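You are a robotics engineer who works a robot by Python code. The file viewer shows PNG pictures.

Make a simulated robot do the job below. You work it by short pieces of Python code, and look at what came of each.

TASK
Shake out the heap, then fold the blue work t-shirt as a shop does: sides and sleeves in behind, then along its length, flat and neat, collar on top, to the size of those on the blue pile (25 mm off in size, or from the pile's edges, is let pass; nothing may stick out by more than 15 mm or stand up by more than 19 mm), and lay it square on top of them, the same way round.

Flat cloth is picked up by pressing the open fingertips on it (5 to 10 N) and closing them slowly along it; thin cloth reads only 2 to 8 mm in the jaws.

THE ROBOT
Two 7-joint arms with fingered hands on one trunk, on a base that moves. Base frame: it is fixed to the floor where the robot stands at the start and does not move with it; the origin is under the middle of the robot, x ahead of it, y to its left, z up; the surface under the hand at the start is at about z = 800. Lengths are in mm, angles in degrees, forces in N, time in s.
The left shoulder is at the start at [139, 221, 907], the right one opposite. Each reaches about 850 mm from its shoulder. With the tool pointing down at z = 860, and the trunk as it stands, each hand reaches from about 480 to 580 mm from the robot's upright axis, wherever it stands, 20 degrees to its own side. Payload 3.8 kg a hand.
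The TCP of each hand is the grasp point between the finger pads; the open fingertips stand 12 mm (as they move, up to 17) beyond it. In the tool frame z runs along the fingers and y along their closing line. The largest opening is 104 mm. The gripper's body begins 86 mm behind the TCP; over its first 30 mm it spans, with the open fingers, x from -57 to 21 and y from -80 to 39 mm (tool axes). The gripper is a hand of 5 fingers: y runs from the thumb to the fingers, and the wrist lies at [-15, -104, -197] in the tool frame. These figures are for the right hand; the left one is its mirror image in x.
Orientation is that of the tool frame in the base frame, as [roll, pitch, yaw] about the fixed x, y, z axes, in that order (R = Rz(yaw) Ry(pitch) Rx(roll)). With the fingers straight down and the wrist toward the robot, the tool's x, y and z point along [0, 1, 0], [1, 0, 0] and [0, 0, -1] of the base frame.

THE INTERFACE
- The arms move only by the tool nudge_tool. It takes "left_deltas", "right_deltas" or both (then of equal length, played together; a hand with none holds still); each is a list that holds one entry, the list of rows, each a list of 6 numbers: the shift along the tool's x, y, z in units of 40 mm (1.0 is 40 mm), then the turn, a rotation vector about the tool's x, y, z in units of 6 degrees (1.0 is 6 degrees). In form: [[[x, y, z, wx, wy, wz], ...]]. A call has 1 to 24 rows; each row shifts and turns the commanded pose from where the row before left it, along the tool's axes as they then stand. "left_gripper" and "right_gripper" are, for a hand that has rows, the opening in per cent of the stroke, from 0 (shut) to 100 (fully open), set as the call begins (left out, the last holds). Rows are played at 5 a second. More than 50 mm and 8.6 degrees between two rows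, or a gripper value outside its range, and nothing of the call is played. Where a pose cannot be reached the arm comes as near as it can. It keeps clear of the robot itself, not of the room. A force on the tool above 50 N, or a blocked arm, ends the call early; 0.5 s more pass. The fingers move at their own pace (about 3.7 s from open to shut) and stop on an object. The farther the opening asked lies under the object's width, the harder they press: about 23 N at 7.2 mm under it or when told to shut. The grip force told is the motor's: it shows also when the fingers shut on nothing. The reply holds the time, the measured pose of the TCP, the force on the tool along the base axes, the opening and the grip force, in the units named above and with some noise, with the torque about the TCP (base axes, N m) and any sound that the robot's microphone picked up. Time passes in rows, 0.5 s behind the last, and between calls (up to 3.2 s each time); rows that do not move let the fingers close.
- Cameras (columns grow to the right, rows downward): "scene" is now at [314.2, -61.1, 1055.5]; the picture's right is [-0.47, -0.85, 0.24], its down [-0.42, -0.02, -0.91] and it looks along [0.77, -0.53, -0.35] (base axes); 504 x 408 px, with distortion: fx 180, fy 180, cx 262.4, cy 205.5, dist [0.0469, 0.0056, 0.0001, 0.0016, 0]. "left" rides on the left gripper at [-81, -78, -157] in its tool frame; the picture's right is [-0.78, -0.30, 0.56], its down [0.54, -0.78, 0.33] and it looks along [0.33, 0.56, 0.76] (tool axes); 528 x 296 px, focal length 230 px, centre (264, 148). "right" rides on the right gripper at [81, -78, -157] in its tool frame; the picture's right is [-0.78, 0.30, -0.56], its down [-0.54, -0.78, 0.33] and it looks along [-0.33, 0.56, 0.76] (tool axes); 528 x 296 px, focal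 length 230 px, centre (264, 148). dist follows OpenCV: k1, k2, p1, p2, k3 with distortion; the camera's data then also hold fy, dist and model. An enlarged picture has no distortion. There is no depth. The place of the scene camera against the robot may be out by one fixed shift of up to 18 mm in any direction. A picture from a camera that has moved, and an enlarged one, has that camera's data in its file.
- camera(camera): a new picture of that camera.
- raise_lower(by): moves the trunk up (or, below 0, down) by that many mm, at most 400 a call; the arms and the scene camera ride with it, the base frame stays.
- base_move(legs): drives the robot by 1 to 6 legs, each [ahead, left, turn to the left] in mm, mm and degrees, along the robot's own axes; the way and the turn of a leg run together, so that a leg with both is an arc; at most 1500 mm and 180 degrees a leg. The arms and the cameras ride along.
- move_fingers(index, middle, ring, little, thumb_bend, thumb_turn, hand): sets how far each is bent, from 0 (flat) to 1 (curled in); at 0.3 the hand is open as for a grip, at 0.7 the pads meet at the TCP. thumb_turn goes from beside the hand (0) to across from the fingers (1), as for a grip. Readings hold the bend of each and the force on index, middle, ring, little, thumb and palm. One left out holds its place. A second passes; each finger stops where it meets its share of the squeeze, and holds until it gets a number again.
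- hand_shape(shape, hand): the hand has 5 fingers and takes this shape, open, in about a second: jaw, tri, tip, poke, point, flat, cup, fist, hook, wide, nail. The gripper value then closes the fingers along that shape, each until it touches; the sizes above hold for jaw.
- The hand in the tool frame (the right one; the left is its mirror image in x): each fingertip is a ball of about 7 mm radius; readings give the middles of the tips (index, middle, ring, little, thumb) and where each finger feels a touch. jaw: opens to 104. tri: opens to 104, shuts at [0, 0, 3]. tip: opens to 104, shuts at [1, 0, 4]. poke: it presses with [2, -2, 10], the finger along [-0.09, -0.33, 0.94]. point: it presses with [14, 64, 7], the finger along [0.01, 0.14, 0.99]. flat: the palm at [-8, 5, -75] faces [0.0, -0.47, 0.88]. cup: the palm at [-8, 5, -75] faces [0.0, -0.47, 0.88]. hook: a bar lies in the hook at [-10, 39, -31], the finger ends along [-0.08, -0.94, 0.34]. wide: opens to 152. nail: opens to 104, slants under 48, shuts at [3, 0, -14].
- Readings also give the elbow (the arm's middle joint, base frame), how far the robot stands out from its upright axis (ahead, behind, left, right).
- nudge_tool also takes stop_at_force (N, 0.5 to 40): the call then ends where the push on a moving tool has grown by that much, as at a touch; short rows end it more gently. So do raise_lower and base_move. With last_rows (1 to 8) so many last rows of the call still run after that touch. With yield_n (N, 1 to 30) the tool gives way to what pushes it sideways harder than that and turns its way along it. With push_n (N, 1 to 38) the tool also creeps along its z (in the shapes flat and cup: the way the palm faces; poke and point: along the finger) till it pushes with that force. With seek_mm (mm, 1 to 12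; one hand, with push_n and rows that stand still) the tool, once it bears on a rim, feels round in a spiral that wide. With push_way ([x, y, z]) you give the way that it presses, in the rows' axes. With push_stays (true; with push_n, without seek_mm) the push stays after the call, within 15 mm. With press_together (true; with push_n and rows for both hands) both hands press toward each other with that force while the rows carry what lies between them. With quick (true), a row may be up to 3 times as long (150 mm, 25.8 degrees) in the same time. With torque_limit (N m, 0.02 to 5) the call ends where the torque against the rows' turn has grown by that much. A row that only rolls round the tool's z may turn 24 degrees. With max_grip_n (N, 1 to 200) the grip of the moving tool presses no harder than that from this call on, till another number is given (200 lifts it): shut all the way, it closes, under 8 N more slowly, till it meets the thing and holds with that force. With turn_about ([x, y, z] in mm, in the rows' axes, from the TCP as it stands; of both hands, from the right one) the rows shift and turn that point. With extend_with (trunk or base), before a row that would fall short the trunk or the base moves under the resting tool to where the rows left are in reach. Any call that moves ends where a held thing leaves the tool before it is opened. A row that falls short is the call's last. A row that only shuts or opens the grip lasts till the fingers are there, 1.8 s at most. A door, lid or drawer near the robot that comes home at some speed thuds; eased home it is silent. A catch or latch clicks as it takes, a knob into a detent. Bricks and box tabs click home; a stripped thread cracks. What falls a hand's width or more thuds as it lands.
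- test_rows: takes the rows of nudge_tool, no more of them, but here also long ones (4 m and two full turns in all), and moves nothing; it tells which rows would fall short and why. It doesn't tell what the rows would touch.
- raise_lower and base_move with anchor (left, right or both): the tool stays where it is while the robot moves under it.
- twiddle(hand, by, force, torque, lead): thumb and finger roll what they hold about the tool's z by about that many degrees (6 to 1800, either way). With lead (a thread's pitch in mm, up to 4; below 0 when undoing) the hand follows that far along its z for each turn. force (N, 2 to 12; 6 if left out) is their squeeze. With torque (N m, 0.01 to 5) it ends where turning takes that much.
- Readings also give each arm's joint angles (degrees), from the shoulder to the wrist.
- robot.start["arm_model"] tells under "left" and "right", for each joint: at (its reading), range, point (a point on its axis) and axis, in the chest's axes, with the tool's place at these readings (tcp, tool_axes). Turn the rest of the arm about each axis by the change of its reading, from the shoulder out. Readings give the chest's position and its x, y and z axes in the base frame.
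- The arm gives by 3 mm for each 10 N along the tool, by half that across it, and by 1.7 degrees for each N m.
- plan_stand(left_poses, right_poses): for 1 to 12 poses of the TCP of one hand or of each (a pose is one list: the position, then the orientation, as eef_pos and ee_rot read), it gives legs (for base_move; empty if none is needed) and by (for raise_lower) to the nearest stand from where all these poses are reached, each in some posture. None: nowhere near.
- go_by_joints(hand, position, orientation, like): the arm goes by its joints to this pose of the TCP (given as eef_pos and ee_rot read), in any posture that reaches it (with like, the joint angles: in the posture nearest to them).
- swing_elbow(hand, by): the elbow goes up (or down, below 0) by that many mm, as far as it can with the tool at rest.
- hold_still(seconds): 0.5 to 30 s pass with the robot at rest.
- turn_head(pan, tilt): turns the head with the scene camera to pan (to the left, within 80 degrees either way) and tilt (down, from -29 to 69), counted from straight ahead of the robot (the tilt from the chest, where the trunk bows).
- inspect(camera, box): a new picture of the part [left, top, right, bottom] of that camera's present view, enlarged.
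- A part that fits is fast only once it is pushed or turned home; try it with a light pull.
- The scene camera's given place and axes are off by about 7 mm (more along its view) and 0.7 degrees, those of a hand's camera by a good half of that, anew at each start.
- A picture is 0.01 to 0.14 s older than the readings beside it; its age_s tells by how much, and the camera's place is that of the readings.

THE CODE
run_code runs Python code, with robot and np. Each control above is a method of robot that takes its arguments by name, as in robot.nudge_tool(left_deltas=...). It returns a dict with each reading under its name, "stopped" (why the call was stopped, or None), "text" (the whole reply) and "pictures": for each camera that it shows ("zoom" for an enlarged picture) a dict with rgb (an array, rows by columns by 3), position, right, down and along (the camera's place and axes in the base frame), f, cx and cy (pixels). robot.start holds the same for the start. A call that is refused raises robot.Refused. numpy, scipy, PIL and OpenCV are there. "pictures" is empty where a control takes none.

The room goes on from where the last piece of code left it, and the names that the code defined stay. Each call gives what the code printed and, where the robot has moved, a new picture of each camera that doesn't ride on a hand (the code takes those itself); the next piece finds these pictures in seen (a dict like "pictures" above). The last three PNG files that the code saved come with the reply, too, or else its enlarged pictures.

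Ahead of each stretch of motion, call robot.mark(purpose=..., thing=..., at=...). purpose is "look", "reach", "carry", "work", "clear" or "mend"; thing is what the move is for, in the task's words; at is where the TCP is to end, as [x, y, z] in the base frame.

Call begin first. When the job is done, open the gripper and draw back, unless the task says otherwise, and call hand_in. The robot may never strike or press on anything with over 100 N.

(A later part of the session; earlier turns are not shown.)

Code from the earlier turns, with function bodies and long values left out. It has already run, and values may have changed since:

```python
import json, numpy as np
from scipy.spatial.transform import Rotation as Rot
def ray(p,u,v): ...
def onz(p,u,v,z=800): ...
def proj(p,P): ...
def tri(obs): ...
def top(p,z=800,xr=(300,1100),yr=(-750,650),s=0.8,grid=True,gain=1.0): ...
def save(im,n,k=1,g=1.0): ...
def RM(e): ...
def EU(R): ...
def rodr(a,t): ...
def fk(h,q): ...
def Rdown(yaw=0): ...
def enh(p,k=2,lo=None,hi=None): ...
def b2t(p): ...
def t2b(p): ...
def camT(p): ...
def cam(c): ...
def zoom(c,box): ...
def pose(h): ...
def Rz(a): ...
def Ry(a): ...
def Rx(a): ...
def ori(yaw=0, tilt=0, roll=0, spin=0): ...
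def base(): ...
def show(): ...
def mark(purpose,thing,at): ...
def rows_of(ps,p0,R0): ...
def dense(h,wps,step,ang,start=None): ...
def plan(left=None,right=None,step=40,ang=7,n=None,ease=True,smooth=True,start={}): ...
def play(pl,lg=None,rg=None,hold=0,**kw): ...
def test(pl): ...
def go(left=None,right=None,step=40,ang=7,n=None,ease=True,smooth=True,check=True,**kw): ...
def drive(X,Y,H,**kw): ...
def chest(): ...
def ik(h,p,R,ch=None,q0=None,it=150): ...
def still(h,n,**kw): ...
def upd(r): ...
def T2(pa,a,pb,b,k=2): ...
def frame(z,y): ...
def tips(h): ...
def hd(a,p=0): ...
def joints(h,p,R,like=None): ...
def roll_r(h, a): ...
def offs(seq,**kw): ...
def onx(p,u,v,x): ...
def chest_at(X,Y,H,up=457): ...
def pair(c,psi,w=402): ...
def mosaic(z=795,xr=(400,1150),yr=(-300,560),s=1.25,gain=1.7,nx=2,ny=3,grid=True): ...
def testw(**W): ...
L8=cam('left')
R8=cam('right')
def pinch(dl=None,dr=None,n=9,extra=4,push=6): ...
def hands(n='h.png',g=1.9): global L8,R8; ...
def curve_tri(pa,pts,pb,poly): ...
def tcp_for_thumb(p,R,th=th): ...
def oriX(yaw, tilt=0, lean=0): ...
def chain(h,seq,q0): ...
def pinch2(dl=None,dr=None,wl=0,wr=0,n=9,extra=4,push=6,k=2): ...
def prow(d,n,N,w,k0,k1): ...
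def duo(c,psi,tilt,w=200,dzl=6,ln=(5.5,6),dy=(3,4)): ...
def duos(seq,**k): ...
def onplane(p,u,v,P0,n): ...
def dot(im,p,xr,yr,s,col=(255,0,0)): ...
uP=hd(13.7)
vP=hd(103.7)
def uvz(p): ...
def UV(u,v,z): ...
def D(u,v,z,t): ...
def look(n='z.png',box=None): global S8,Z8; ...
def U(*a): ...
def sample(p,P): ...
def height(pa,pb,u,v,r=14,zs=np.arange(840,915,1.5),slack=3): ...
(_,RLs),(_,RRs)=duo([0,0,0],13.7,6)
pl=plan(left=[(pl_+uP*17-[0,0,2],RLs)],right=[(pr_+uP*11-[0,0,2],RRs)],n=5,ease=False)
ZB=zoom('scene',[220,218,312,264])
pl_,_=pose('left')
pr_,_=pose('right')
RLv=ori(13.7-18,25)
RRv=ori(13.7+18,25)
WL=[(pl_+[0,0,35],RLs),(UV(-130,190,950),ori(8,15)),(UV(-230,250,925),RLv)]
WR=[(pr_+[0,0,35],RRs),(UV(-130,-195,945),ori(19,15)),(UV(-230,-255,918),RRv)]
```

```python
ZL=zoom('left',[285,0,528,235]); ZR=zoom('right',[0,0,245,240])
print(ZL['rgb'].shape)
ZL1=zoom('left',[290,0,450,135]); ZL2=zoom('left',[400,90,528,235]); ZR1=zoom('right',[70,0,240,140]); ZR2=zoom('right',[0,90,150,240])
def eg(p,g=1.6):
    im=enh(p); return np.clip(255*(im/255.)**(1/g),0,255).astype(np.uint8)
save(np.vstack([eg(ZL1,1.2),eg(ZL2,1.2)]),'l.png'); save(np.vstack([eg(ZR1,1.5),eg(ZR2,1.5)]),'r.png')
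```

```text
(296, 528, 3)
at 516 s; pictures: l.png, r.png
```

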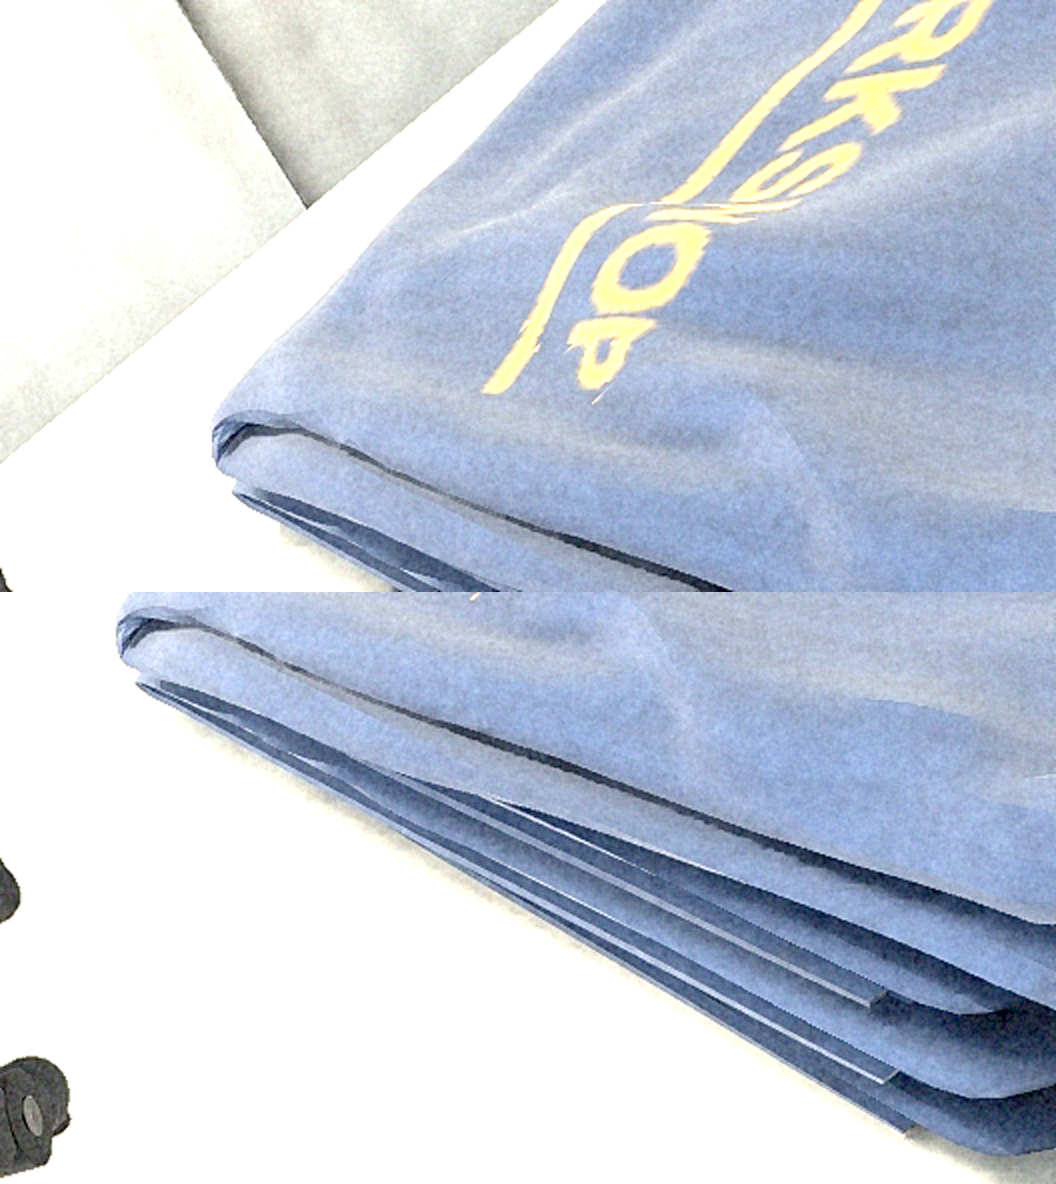

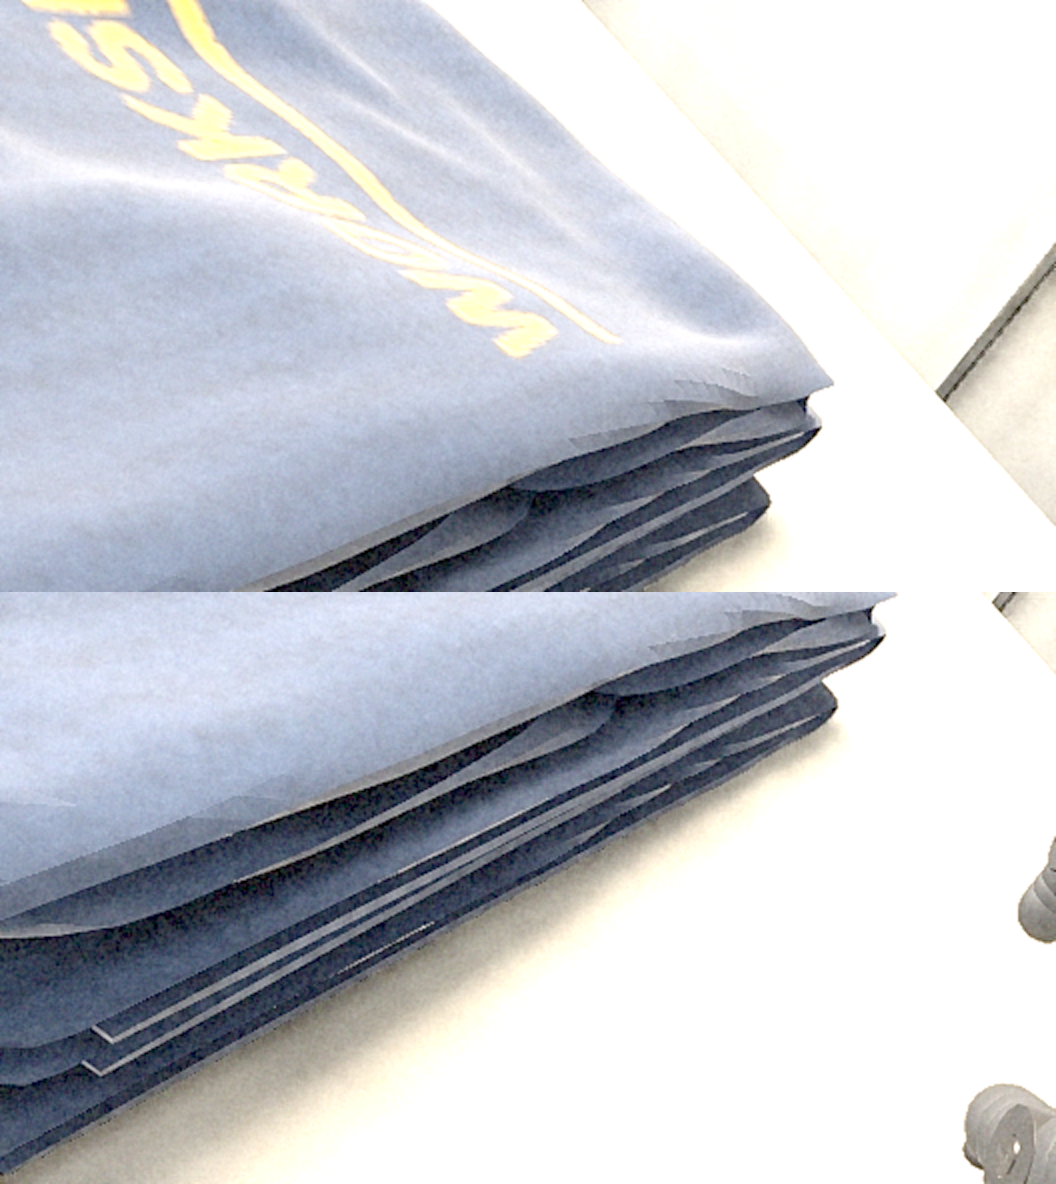

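```python
ZH=zoom('scene',[230,186,302,215]); save(enh(ZH),'z.png')
print('barL',U(Z8,(265,302),ZL1,(492,392)),'barR',U(Z8,(713,262),ZR1,(616,341)))
print('FR corner',U(Z8,(744,120),ZR1,(833,383)),'FL',U(Z8,(206,152),ZL1,(215,440)))
print('bar kink',U(Z8,(440,292),ZL1,(672,199)),U(Z8,(440,292),ZR1,(205,45)))
```

```text
barL (array([-153.,  100.,  878.]), 4.2) barR (array([-136., -106.,  885.]), 1.9)
FR corner (array([ -20., -134.,  871.]), 1.1) FL (array([-51., 143., 877.]), 5.4)
bar kink (array([-137.,   21.,  872.]), 5.9) (array([-152.,   19.,  876.]), 3.6)
at 516 s; pictures: z.png
```

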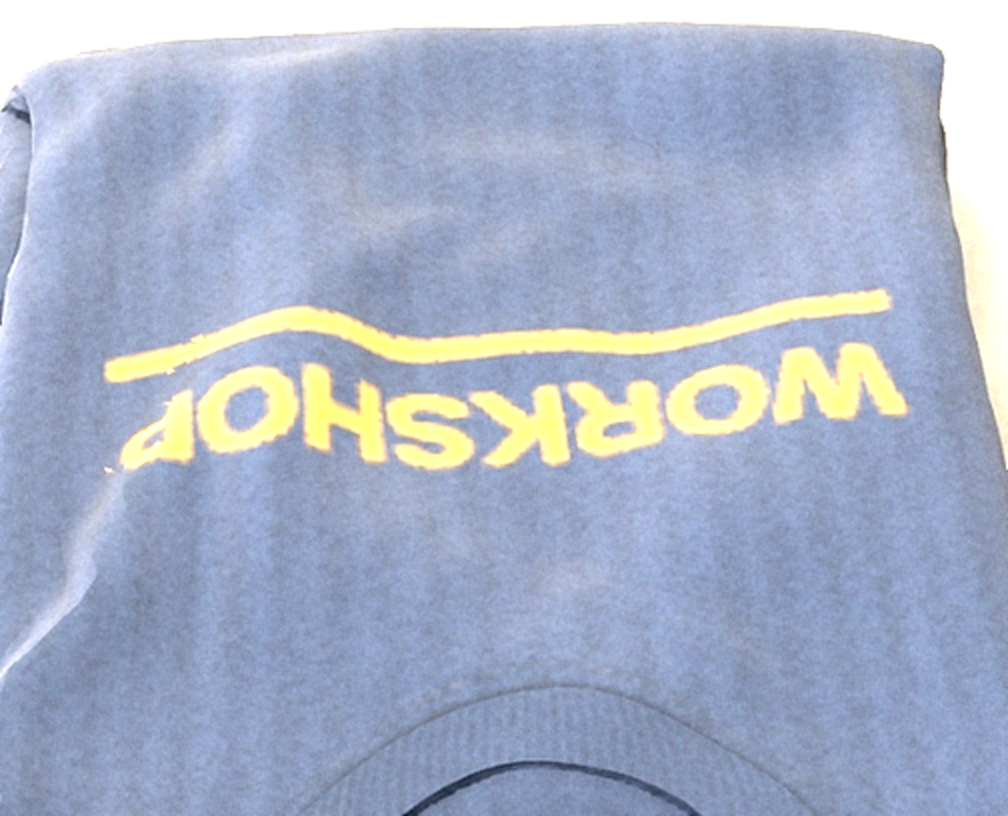

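```python
from scipy.optimize import least_squares
def adj(p,x):
    q=dict(p);Rm=Rot.from_rotvec(np.radians(x[3:6])).as_matrix()
    q['position']=np.array(p['position'])+x[:3]
    for k in('right','down','along'): q[k]=Rm@np.array(p[k])
    return q
def register(obs,sig=(4,0.6)):
    # obs: list of [(pic,camname,(u,v))...] in 2x px
    names=sorted({c for o in obs for _,c,_ in o if c!='H'})
    def pics(x,o): return [((p if c=='H' else adj(p,x[6*names.index(c):6*names.index(c)+6])),a[0]/2,a[1]/2) for p,c,a in o]
    def f(x):
        r=[]
        for o in obs:
            ob=pics(x,o);P,_=tri(ob)
            for q in ob:
                oo,d=ray(*q);r+=list(np.cross(P-oo,d)/0.7)
        return np.r_[r,x/np.tile([sig[0]]*3+[sig[1]]*3,len(names))]
    x=least_squares(f,np.zeros(6*len(names))).x
    return {n:x[6*i:6*i+6] for i,n in enumerate(names)},[tri(pics(x,o)) for o in obs]
obs=[[(ZH,'H',(106,371)),(ZL1,'L',(492,392))],
     [(ZH,'H',(888,299)),(ZR1,'R',(616,341))],
     [(ZH,'H',(905,413)),(ZR1,'R',(516,357))],
     [(ZH,'H',(943,50)),(ZR1,'R',(833,383))],
     [(ZH,'H',(122,468)),(ZL1,'L',(595,390))],
     [(ZH,'H',(484,463)),(ZL1,'L',(876,134)),(ZR1,'R',(122,98))],
     [(ZH,'H',(568,462)),(ZL1,'L',(945,66)),(ZR1,'R',(205,160))],
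     [(ZH,'H',(470,398)),(ZL1,'L',(797,108))],
     [(ZH,'H',(235,445)),(ZL1,'L',(688,272))],
     [(ZH,'H',(556,385)),(ZL1,'L',(858,46)),(ZR1,'R',(280,146))]]
X,res=register(obs);print({k:v.round(1) for k,v in X.items()})
for P,e in res: print(uvz(P),np.round(e,1))
A_,B_=res[0][0],res[1][0]
d=B_-A_;n=np.cross(d,[0,0,1]);n/=np.linalg.norm(n)
print([uvz(onplane(ZH,a/2,b/2,A_,n)).tolist() for a,b in [(106,371),(175,355),(250,328),(298,318),(345,330),(400,350),(480,345),(570,340),(660,343),(730,325),(800,308),(888,299)]])
```

```text
{'L': array([-3. , -5.3, -2.6, -0.3,  0.6, -0.3]), 'R': array([ 4.5,  3.7,  0.3,  0.5, -0.2, -0.2])}
[-159.   98.  878.] [0.4 0.4]
[-139. -106.  890.] [0.2 0.2]
[-179. -106.  891.] [0.1 0.1]
[ -27. -133.  878.] [0.2 0.2]
[-189.   91.  878.] [0.9 0.9]
[-185.   -0.  874.] [1.1 0.7 0.7]
[-184.  -22.  875.] [0.6 0.8 0.9]
[-170.    3.  885.] [0.6 0.6]
[-191.   61.  887.] [0.5 0.5]
[-165.  -21.  882.] [1.6 1.2 1.4]
[[-159.0, 98.0, 878.0], [-157.0, 79.0, 883.0], [-155.0, 60.0, 892.0], [-154.0, 47.0, 895.0], [-153.0, 35.0, 889.0], [-151.0, 21.0, 880.0], [-149.0, 0.0, 881.0], [-147.0, -23.0, 881.0], [-145.0, -47.0, 878.0], [-143.0, -65.0, 883.0], [-141.0, -83.0, 888.0], [-139.0, -106.0, 890.0]]
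at 516 s; pictures: none, as the robot has not moved
```

```python
print([uvz(onz(ZH,a/2,b/2,874))[:2].tolist() for a,b in [(15,88),(45,65),(120,47),(220,40),(330,33),(500,28),(660,22),(800,27),(880,33),(940,48)]])
Lc=adj(ZL1,X['L']);Rc=adj(ZR1,X['R'])
print('L',[uvz(onz(Lc,a/2,b/2,874))[:2].tolist() for a,b in [(215,430),(245,380),(330,290),(420,190),(510,90),(595,5)]])
print('R',[uvz(onz(Rc,a/2,b/2,874))[:2].tolist() for a,b in [(833,383),(770,305),(660,215),(560,130),(430,15)]])
print('pile FL in L',(proj(Lc,UV(-3,130,843))*2).round(),(proj(Lc,UV(-3,138,822))*2).round())
for n,uv in [('shL',(148,612)),('hemL',(160,672)),('bulge',(185,602)),('colL',(312,741)),('colR',(698,716)),('shR',(829,622)),('Lmid',(186,400)),('Lmid low',(170,400)),('Rmid',(790,400))]:
    print(n,[uvz(onz(Z8,uv[0]/2,uv[1]/2,z)).tolist() for z in (858,872,886)])
ZC=zoom('scene',[218,225,268,262]); ZD=zoom('scene',[268,225,318,262]); save(np.hstack([eg(ZC,1.2),eg(ZD,1.2)])[::2,::2].copy(),'z.png',1); save(eg(ZC,1.2),'z2.png')
```

```text
[[-45.0, 137.0], [-35.0, 130.0], [-26.0, 109.0], [-22.0, 80.0], [-18.0, 47.0], [-15.0, -3.0], [-11.0, -51.0], [-12.0, -92.0], [-15.0, -116.0], [-21.0, -133.0]]
L [[-47.0, 137.0], [-33.0, 113.0], [-27.0, 66.0], [-16.0, 12.0], [-5.0, -44.0], [-2.0, -91.0]]
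R [[-16.0, -130.0], [-1.0, -88.0], [-11.0, -36.0], [-17.0, 11.0], [-22.0, 72.0]]
pile FL in L [224. 454.] [238. 502.]
shL [[-307.0, 130.0, 858.0], [-315.0, 127.0, 872.0], [-323.0, 123.0, 886.0]]
hemL [[-334.0, 121.0, 858.0], [-341.0, 118.0, 872.0], [-348.0, 114.0, 886.0]]
bulge [[-302.0, 116.0, 858.0], [-310.0, 113.0, 872.0], [-319.0, 109.0, 886.0]]
colL [[-361.0, 60.0, 858.0], [-367.0, 58.0, 872.0], [-374.0, 56.0, 886.0]]
colR [[-347.0, -86.0, 858.0], [-354.0, -84.0, 872.0], [-361.0, -82.0, 886.0]]
shR [[-305.0, -142.0, 858.0], [-313.0, -138.0, 872.0], [-321.0, -134.0, 886.0]]
Lmid [[-199.0, 131.0, 858.0], [-210.0, 127.0, 872.0], [-221.0, 123.0, 886.0]]
Lmid low [[-199.0, 138.0, 858.0], [-210.0, 134.0, 872.0], [-221.0, 130.0, 886.0]]
Rmid [[-193.0, -140.0, 858.0], [-204.0, -136.0, 872.0], [-215.0, -132.0, 886.0]]
at 516 s; pictures: z.png, z2.png
```

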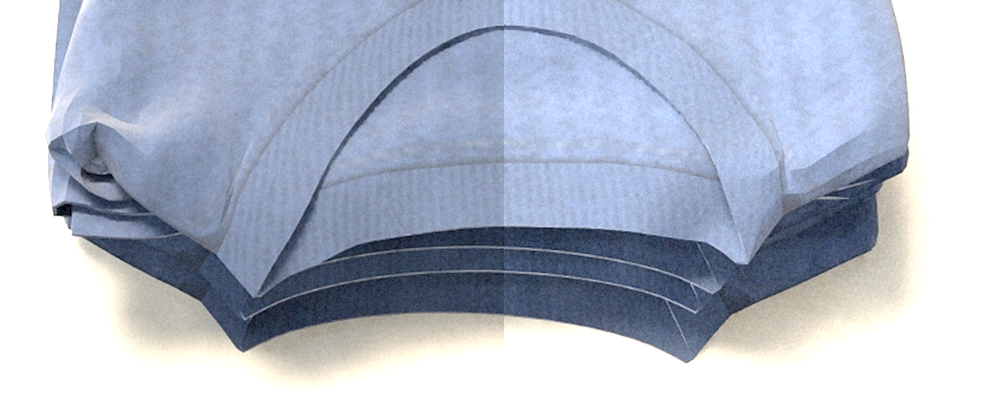

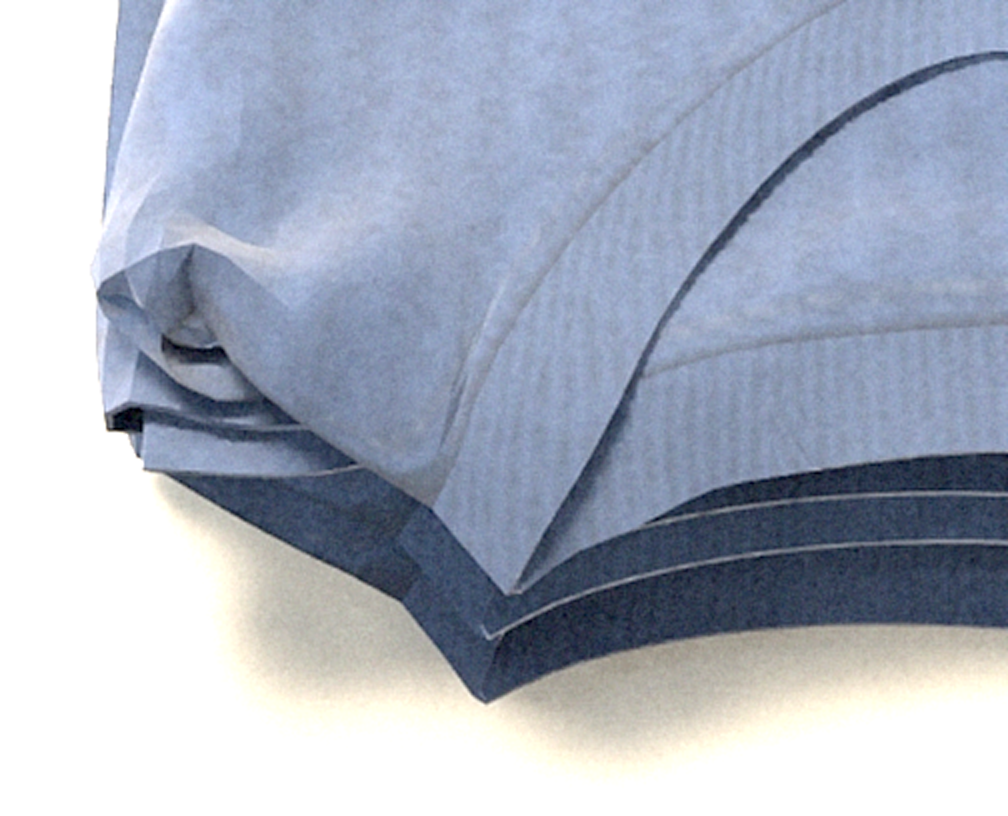

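```python
(_,RLq),(_,RRq)=duo([0,0,0],13.7,-8,ln=(5,5),dy=(0,0))
(_,RLq2),(_,RRq2)=duo([0,0,0],13.7,-2,ln=(5,5),dy=(0,0))
b=base()
for up,df in ((200,0),(170,0),(140,0),(200,20),(170,20)):
    ch=chest_at(b[0]+df*.97,b[1]+df*.25,b[2],up);o=[]
    for h,p,R in(('left',UV(-37,100,881),RLq),('left',UV(-22,97,892),RLq2),('left',UV(0,97,892),RLq2),('right',UV(-22,-98,871),RRq),('right',UV(0,-98,880),RRq2)):
        q,e,a,P=ik(h,p,R,ch,[48,5,-33,56,10,-54,33],60);o.append((round(e),int(q[3]),int(q[5])))
    print(up,df,o)
```

```text
200 0 [(0, 69, -86), (0, 71, -82), (0, 63, -79), (0, 67, -84), (0, 66, -79)]
170 0 [(0, 74, -91), (0, 76, -88), (0, 68, -84), (0, 72, -90), (0, 72, -85)]
140 0 [(0, 77, -95), (0, 79, -92), (0, 72, -89), (0, 76, -94), (0, 75, -90)]
200 20 [(0, 76, -89), (0, 78, -85), (0, 71, -82), (0, 74, -87), (0, 74, -82)]
170 20 [(0, 80, -93), (0, 82, -90), (0, 75, -87), (0, 79, -92), (0, 78, -88)]
at 516 s; pictures: none, as the robot has not moved
```

```python
t=testw(left=[(UV(-37,100,920),RLq),(UV(-37,100,881),RLq),(UV(-52,100,881),RLq),(UV(-15,97,895),RLq2),(UV(5,97,890),RLq2)],right=[(UV(-22,-98,915),RRq),(UV(-22,-98,871),RRq),(UV(-40,-98,871),RRq),(UV(-22,-101,885),RRq2),(UV(0,-101,880),RRq2)])
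print(t)
for h,p,R in(('left',UV(-37,100,881),RLq),('left',UV(5,97,890),RLq2),('right',UV(-22,-98,871),RRq),('right',UV(0,-98,880),RRq2)):
    for up in (330,270):
        q,e,a,P=ik(h,p,R,chest_at(b[0],b[1],b[2],up),[48,5,-33,56,10,-54,33],60);print(h,up,q.round(),round(e))
```

```text
left hand would fall short: row 5 (row 5: the arm is stretched; short by 9.0 mm and 0.0 degrees; the last pose is in reach with the trunk moved by -150.0 mm; with extend_with the robot looks for a place from which the rows are in reach)
left 330 [ 61.   2. -36.  36.  27. -59.  20.] 0
left 270 [ 62.   6. -35.  53.  26. -72.  23.] 0
left 330 [ 74.  -8. -38.   5.  32. -41.  13.] 5
left 270 [ 67.   3. -35.  41.  24. -62.  22.] 0
right 330 [ 64.   0. -35.  26.  26. -55.  18.] 0
right 270 [ 63.   7. -34.  49.  25. -70.  23.] 0
right 330 [ 65.  -0. -35.  25.  24. -49.  20.] 0
right 270 [ 63.   6. -34.  48.  22. -64.  24.] 0
at 516 s; pictures: scene
```

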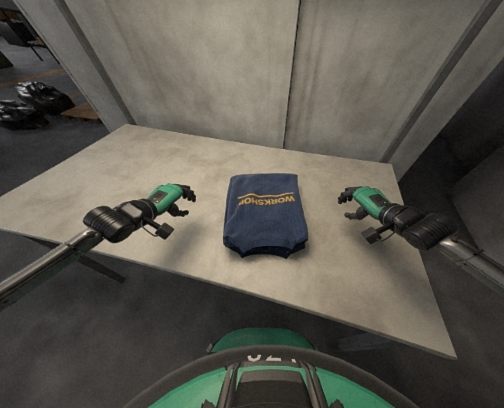

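```python
mark('mend','folded t-shirt, far corners',UV(-22,-98,871))
(_,RLh),(_,RRh)=duo([0,0,0],13.7,-2,ln=(5,5),dy=(0,0))
go(left=[(UV(-150,180,985),ori(5,14)),(UV(-42,100,1010),RLh)],right=[(UV(-140,-182,980),ori(22,14)),(UV(-28,-98,1002),RRh)],lg=39,rg=39)
upd(robot.raise_lower(by=-90)); show(); hands(); look(box=[195,130,340,260])
print([uvz(p) for p in tips('left')],[uvz(p) for p in tips('right')])
```

```text
t=519.9 stop=None base=[ 243.8 -519.7   15. ] trunk=[-240.0, 216.0]
 l p=[ 868.6 -258.9  920.7] z=[-0.01 -0.09 -1.  ] y=[ 0.97  0.23 -0.03] F=[-0.6 -0.6 -0.2] open=39.1 grip=0.0 ff=[0.0, 0.0, 0.0, 0.0, 0.0, 0.1] q=[58, 5, -24, 71, 15, -82, 22]
 r p=[ 929.  -448.6  913.6] z=[-0.05  0.08 -1.  ] y=[ 0.97  0.24 -0.03] F=[-0.2  0.5 -0.9] open=39.4 grip=0.1 ff=[0.1, 0.1, 0.0, 0.0, 0.0, 0.1] q=[57, 5, -22, 69, 13, -80, 22]

[array([-14.,  94., 916.]), array([-15., 112., 914.]), array([-14., 128., 918.]), array([-11., 143., 928.]), array([-70., 101., 918.])] [array([ -1., -92., 910.]), array([  -1., -109.,  908.]), array([   1., -125.,  910.]), array([   2., -141.,  920.]), array([-56., -97., 912.])]
at 520 s; pictures: scene, h.png, z.png
```

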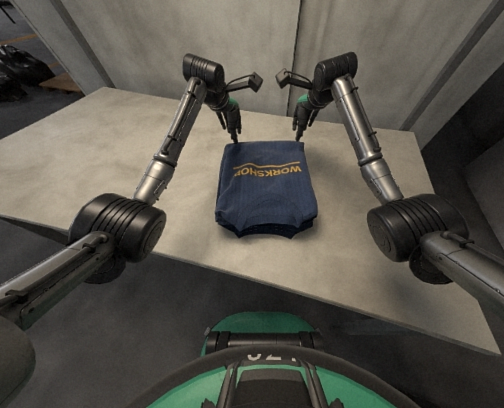

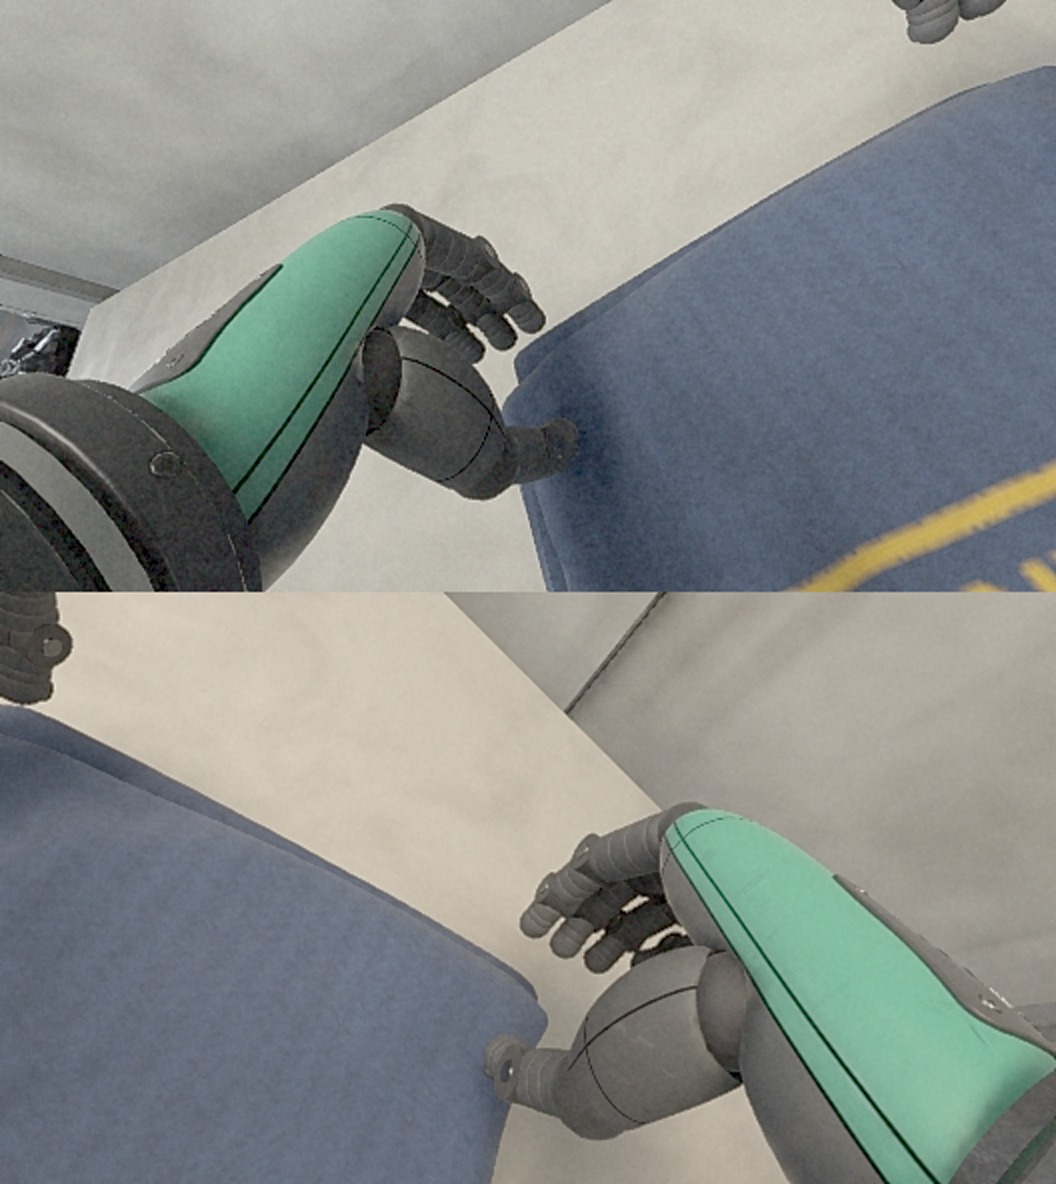

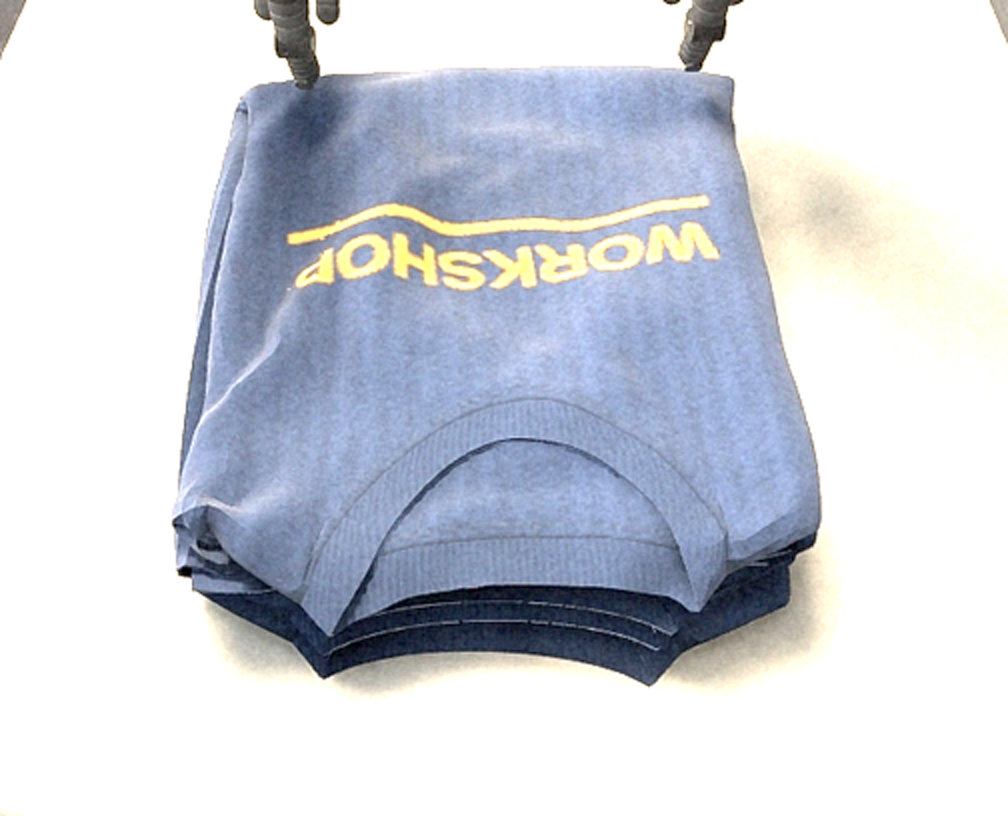

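```python
print('L fold',[uvz(onz(L8,a/2,b/2,878))[:2].tolist() for a,b in [(503,408),(535,368),(570,337),(640,288),(760,205),(950,100)]],'pile',[uvz(onz(L8,a/2,b/2,853))[:2].tolist() for a,b in [(515,358),(560,325),(660,265)]])
print('R fold',[uvz(onz(R8,a/2,b/2,871))[:2].tolist() for a,b in [(546,428),(500,388),(440,340),(300,268),(150,195),(10,143)]],'pile',[uvz(onz(R8,a/2,b/2,846))[:2].tolist() for a,b in [(537,400),(450,338),(200,203),(20,113)]])
H1=Z8
print('barL',U(ZH,(106,371),H1,(289,239)),'barR',U(ZH,(888,299),H1,(707,201)),'lump',U(ZH,(298,318),H1,(388,210)))
```

```text
L fold [[-29.0, 138.0], [-19.0, 114.0], [-13.0, 90.0], [-9.0, 47.0], [-3.0, -19.0], [-5.0, -100.0]] pile [[5.0, 133.0], [9.0, 99.0], [10.0, 33.0]]
R fold [[-27.0, -135.0], [-19.0, -104.0], [-12.0, -66.0], [-15.0, 4.0], [-18.0, 66.0], [-26.0, 110.0]] pile [[-5.0, -137.0], [2.0, -75.0], [0.0, 61.0], [-4.0, 134.0]]
barL (array([-155.,   98.,  875.]), 0.7) barR (array([-136., -107.,  887.]), 0.2) lump (array([-148.,   48.,  888.]), 0.2)
at 520 s; pictures: none, as the robot has not moved
```

```python
go(left=[(UV(-28,101,904),RLq),(UV(-28,101,884),RLq)],right=[(UV(-30,-98,896),RRq),(UV(-30,-98,875),RRq)],step=12)
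still(['left','right'],5,push_n=4); show(); hands()
print([uvz(p) for p in tips('left')],[uvz(p) for p in tips('right')])
```

```text
t=522.6 stop=None base=[ 243.8 -519.7   15. ] trunk=[-240.0, 216.0]
 l p=[ 881.8 -256.1  877.2] z=[-0.12 -0.12 -0.99] y=[ 0.96  0.23 -0.14] F=[-0.7 -0.1  2.2] open=39.4 grip=0.0 ff=[0.0, 0.8, 0.0, 0.1, 0.0, 0.1] q=[63, 3, -27, 54, 20, -77, 20]
 r p=[ 926.3 -449.3  866.9] z=[-0.15  0.05 -0.99] y=[ 0.96  0.24 -0.14] F=[ 0.3 -0.1  1.7] open=39.8 grip=0.0 ff=[0.1, 0.1, 0.1, 0.0, 0.0, 0.0] q=[59, 5, -25, 59, 18, -78, 22]

[array([ -1.,  94., 870.]), array([ -2., 111., 868.]), array([ -1., 127., 871.]), array([  3., 143., 881.]), array([-57., 101., 878.])] [array([ -4., -92., 860.]), array([  -5., -108.,  858.]), array([  -2., -125.,  860.]), array([   0., -141.,  870.]), array([-59., -98., 869.])]
at 523 s; pictures: scene, h.png
```

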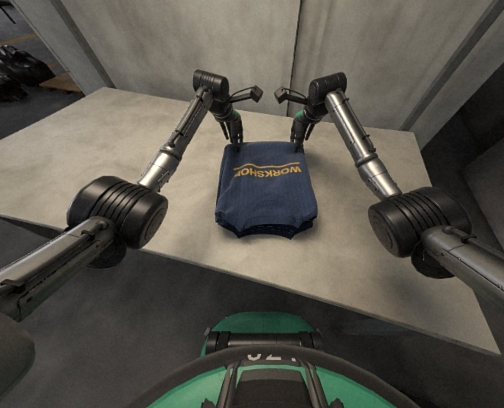

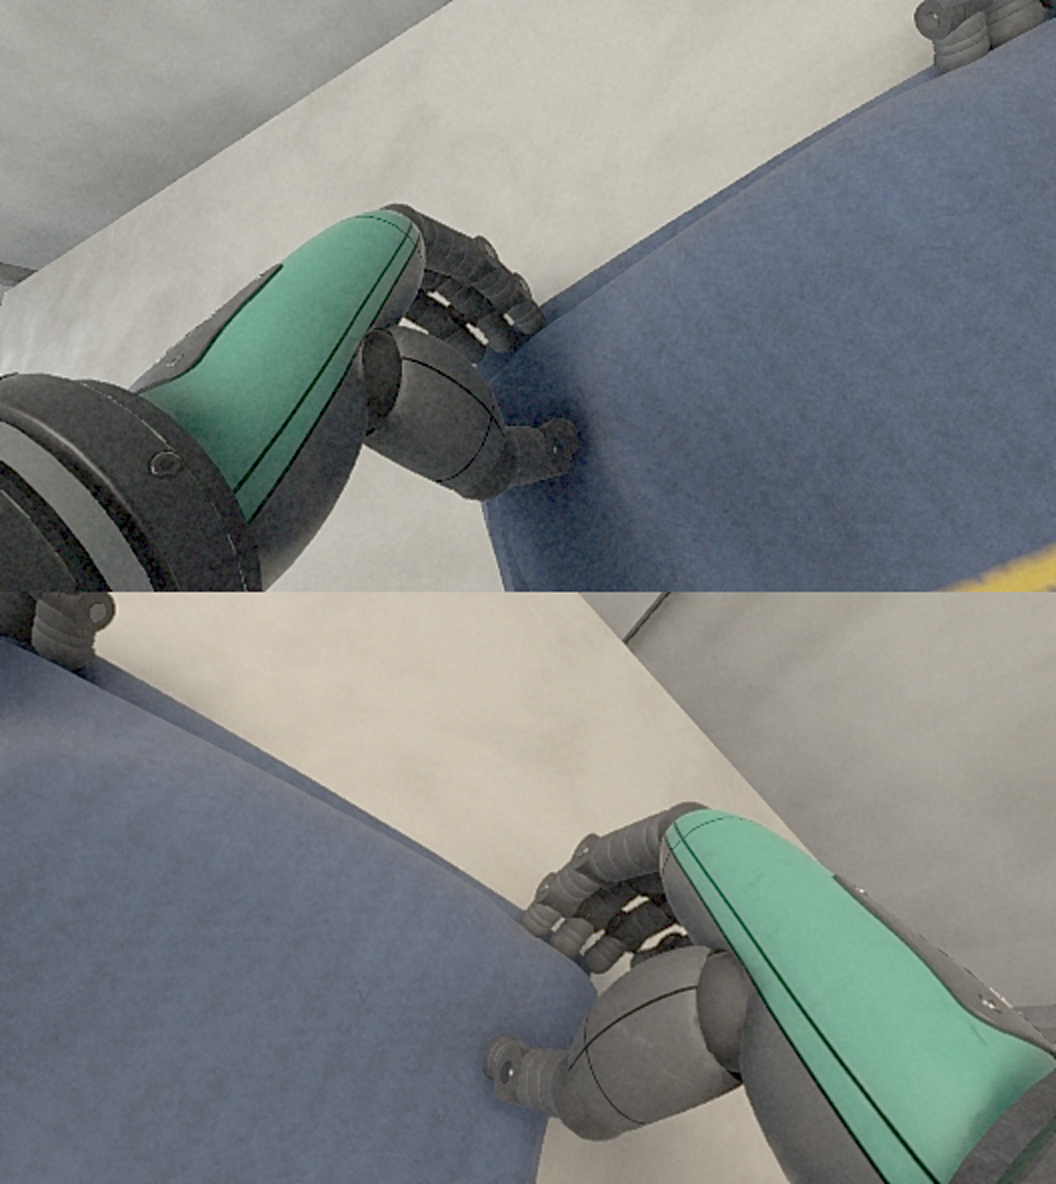

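```python
r=upd(robot.nudge_tool(left_deltas=prow(-17,7,11,3,2,7),right_deltas=prow(-17,7,11,3,2,7),left_gripper=0,right_gripper=0,push_n=4))
show()
pl_,Rl_=pose('left');pr_,Rr_=pose('right')
go(left=[(pl_+[0,0,14]+uP*6,Rl_)],right=[(pr_+[0,0,14]+uP*4,Rr_)],n=3); show(); hands(); look(box=[195,125,340,255])
```

```text
t=529.0 stop=None base=[ 243.8 -519.7   15. ] trunk=[-240.0, 216.0]
 l p=[ 865.7 -260.8  879.5] z=[-0.17 -0.13 -0.98] y=[ 0.96  0.22 -0.19] F=[0.7 0.5 3.9] open=0.0 grip=23.1 ff=[0.0, 0.0, 0.0, 0.0, 0.0, 0.0] q=[62, 4, -26, 57, 21, -82, 20]
 r p=[ 910.2 -453.5  868. ] z=[-0.21  0.04 -0.98] y=[ 0.95  0.25 -0.19] F=[ 1.2 -0.2  3.2] open=0.0 grip=23.1 ff=[0.1, 0.0, 0.0, 0.1, 0.0, 0.1] q=[58, 6, -25, 62, 19, -82, 22]

t=530.4 stop=None base=[ 243.8 -519.7   15. ] trunk=[-240.0, 216.0]
 l p=[ 871.  -259.   891.5] z=[-0.17 -0.13 -0.98] y=[ 0.96  0.22 -0.2 ] F=[-0.4 -0.4 -0.3] open=0.0 grip=23.3 ff=[0.0, 0.0, 0.1, 0.1, 0.1, 0.0] q=[64, 3, -26, 56, 21, -82, 20]
 r p=[ 913.2 -452.3  880.8] z=[-0.21  0.04 -0.98] y=[ 0.95  0.25 -0.19] F=[ 0.  -0.1 -0.1] open=0.0 grip=23.3 ff=[0.0, 0.1, 0.0, 0.1, 0.0, 0.0] q=[60, 5, -24, 62, 19, -84, 22]
at 530 s; pictures: scene, h.png, z.png
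```

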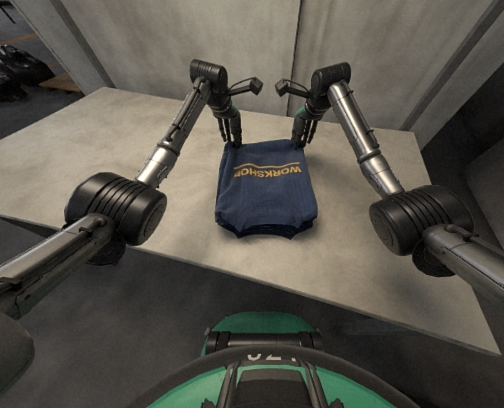

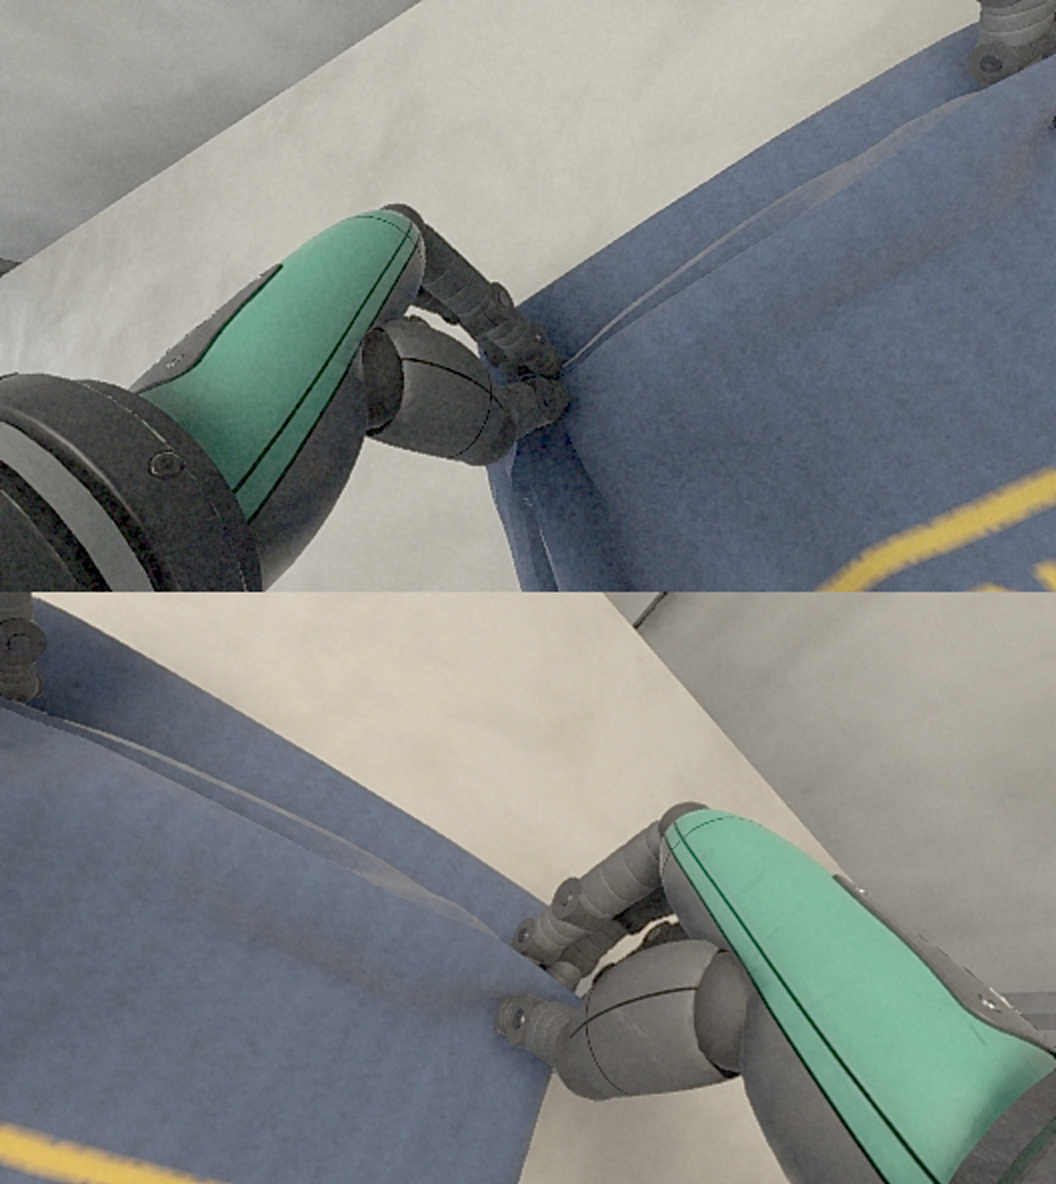

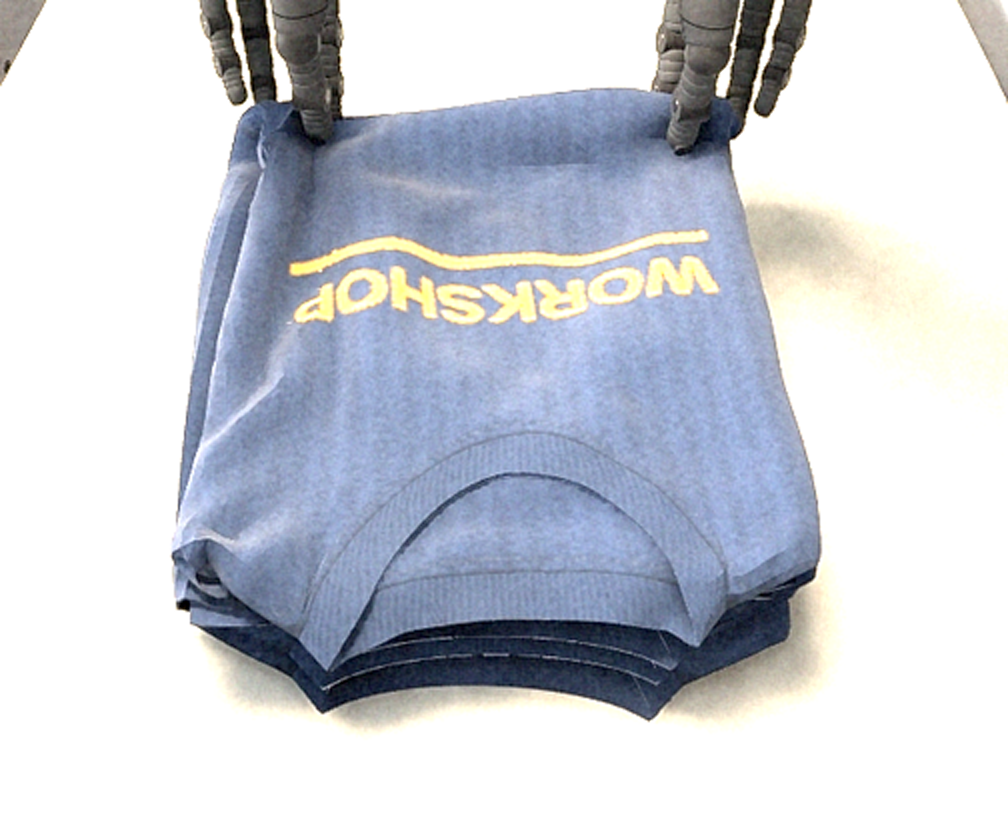

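```python
Za=zoom('scene',[208,200,258,240]); Zb=zoom('scene',[215,130,265,170])
pl_,Rl_=pose('left');pr_,Rr_=pose('right')
go(left=[(pl_+uP*14-vP*2,Rl_)],right=[(pr_+uP*7-vP*2,Rr_)],n=3); show()
Za2=zoom('scene',[208,200,258,240]); Zb2=zoom('scene',[215,130,265,170])
save(np.vstack([np.hstack([enh(Zb,1),enh(Zb2,1)]),np.hstack([enh(Za,1),enh(Za2,1)])]),'z2.png')
hands(); look(box=[195,125,340,255])
```

```text
t=531.4 stop=None base=[ 243.8 -519.7   15. ] trunk=[-240.0, 216.0]
 l p=[ 884.8 -258.   891.8] z=[-0.17 -0.13 -0.98] y=[ 0.96  0.22 -0.2 ] F=[-0.9 -0.5  0.3] open=0.0 grip=22.6 ff=[0.0, 0.1, 0.0, 0.0, 0.0, 0.0] q=[68, 1, -26, 48, 21, -79, 19]
 r p=[ 921.  -452.2  880.9] z=[-0.21  0.04 -0.98] y=[ 0.95  0.25 -0.19] F=[-0.6  0.1 -0.3] open=0.0 grip=22.4 ff=[0.1, 0.0, 0.1, 0.1, 0.0, 0.0] q=[62, 5, -24, 58, 19, -82, 21]
at 533 s; pictures: scene, z2.png, h.png, z.png
```

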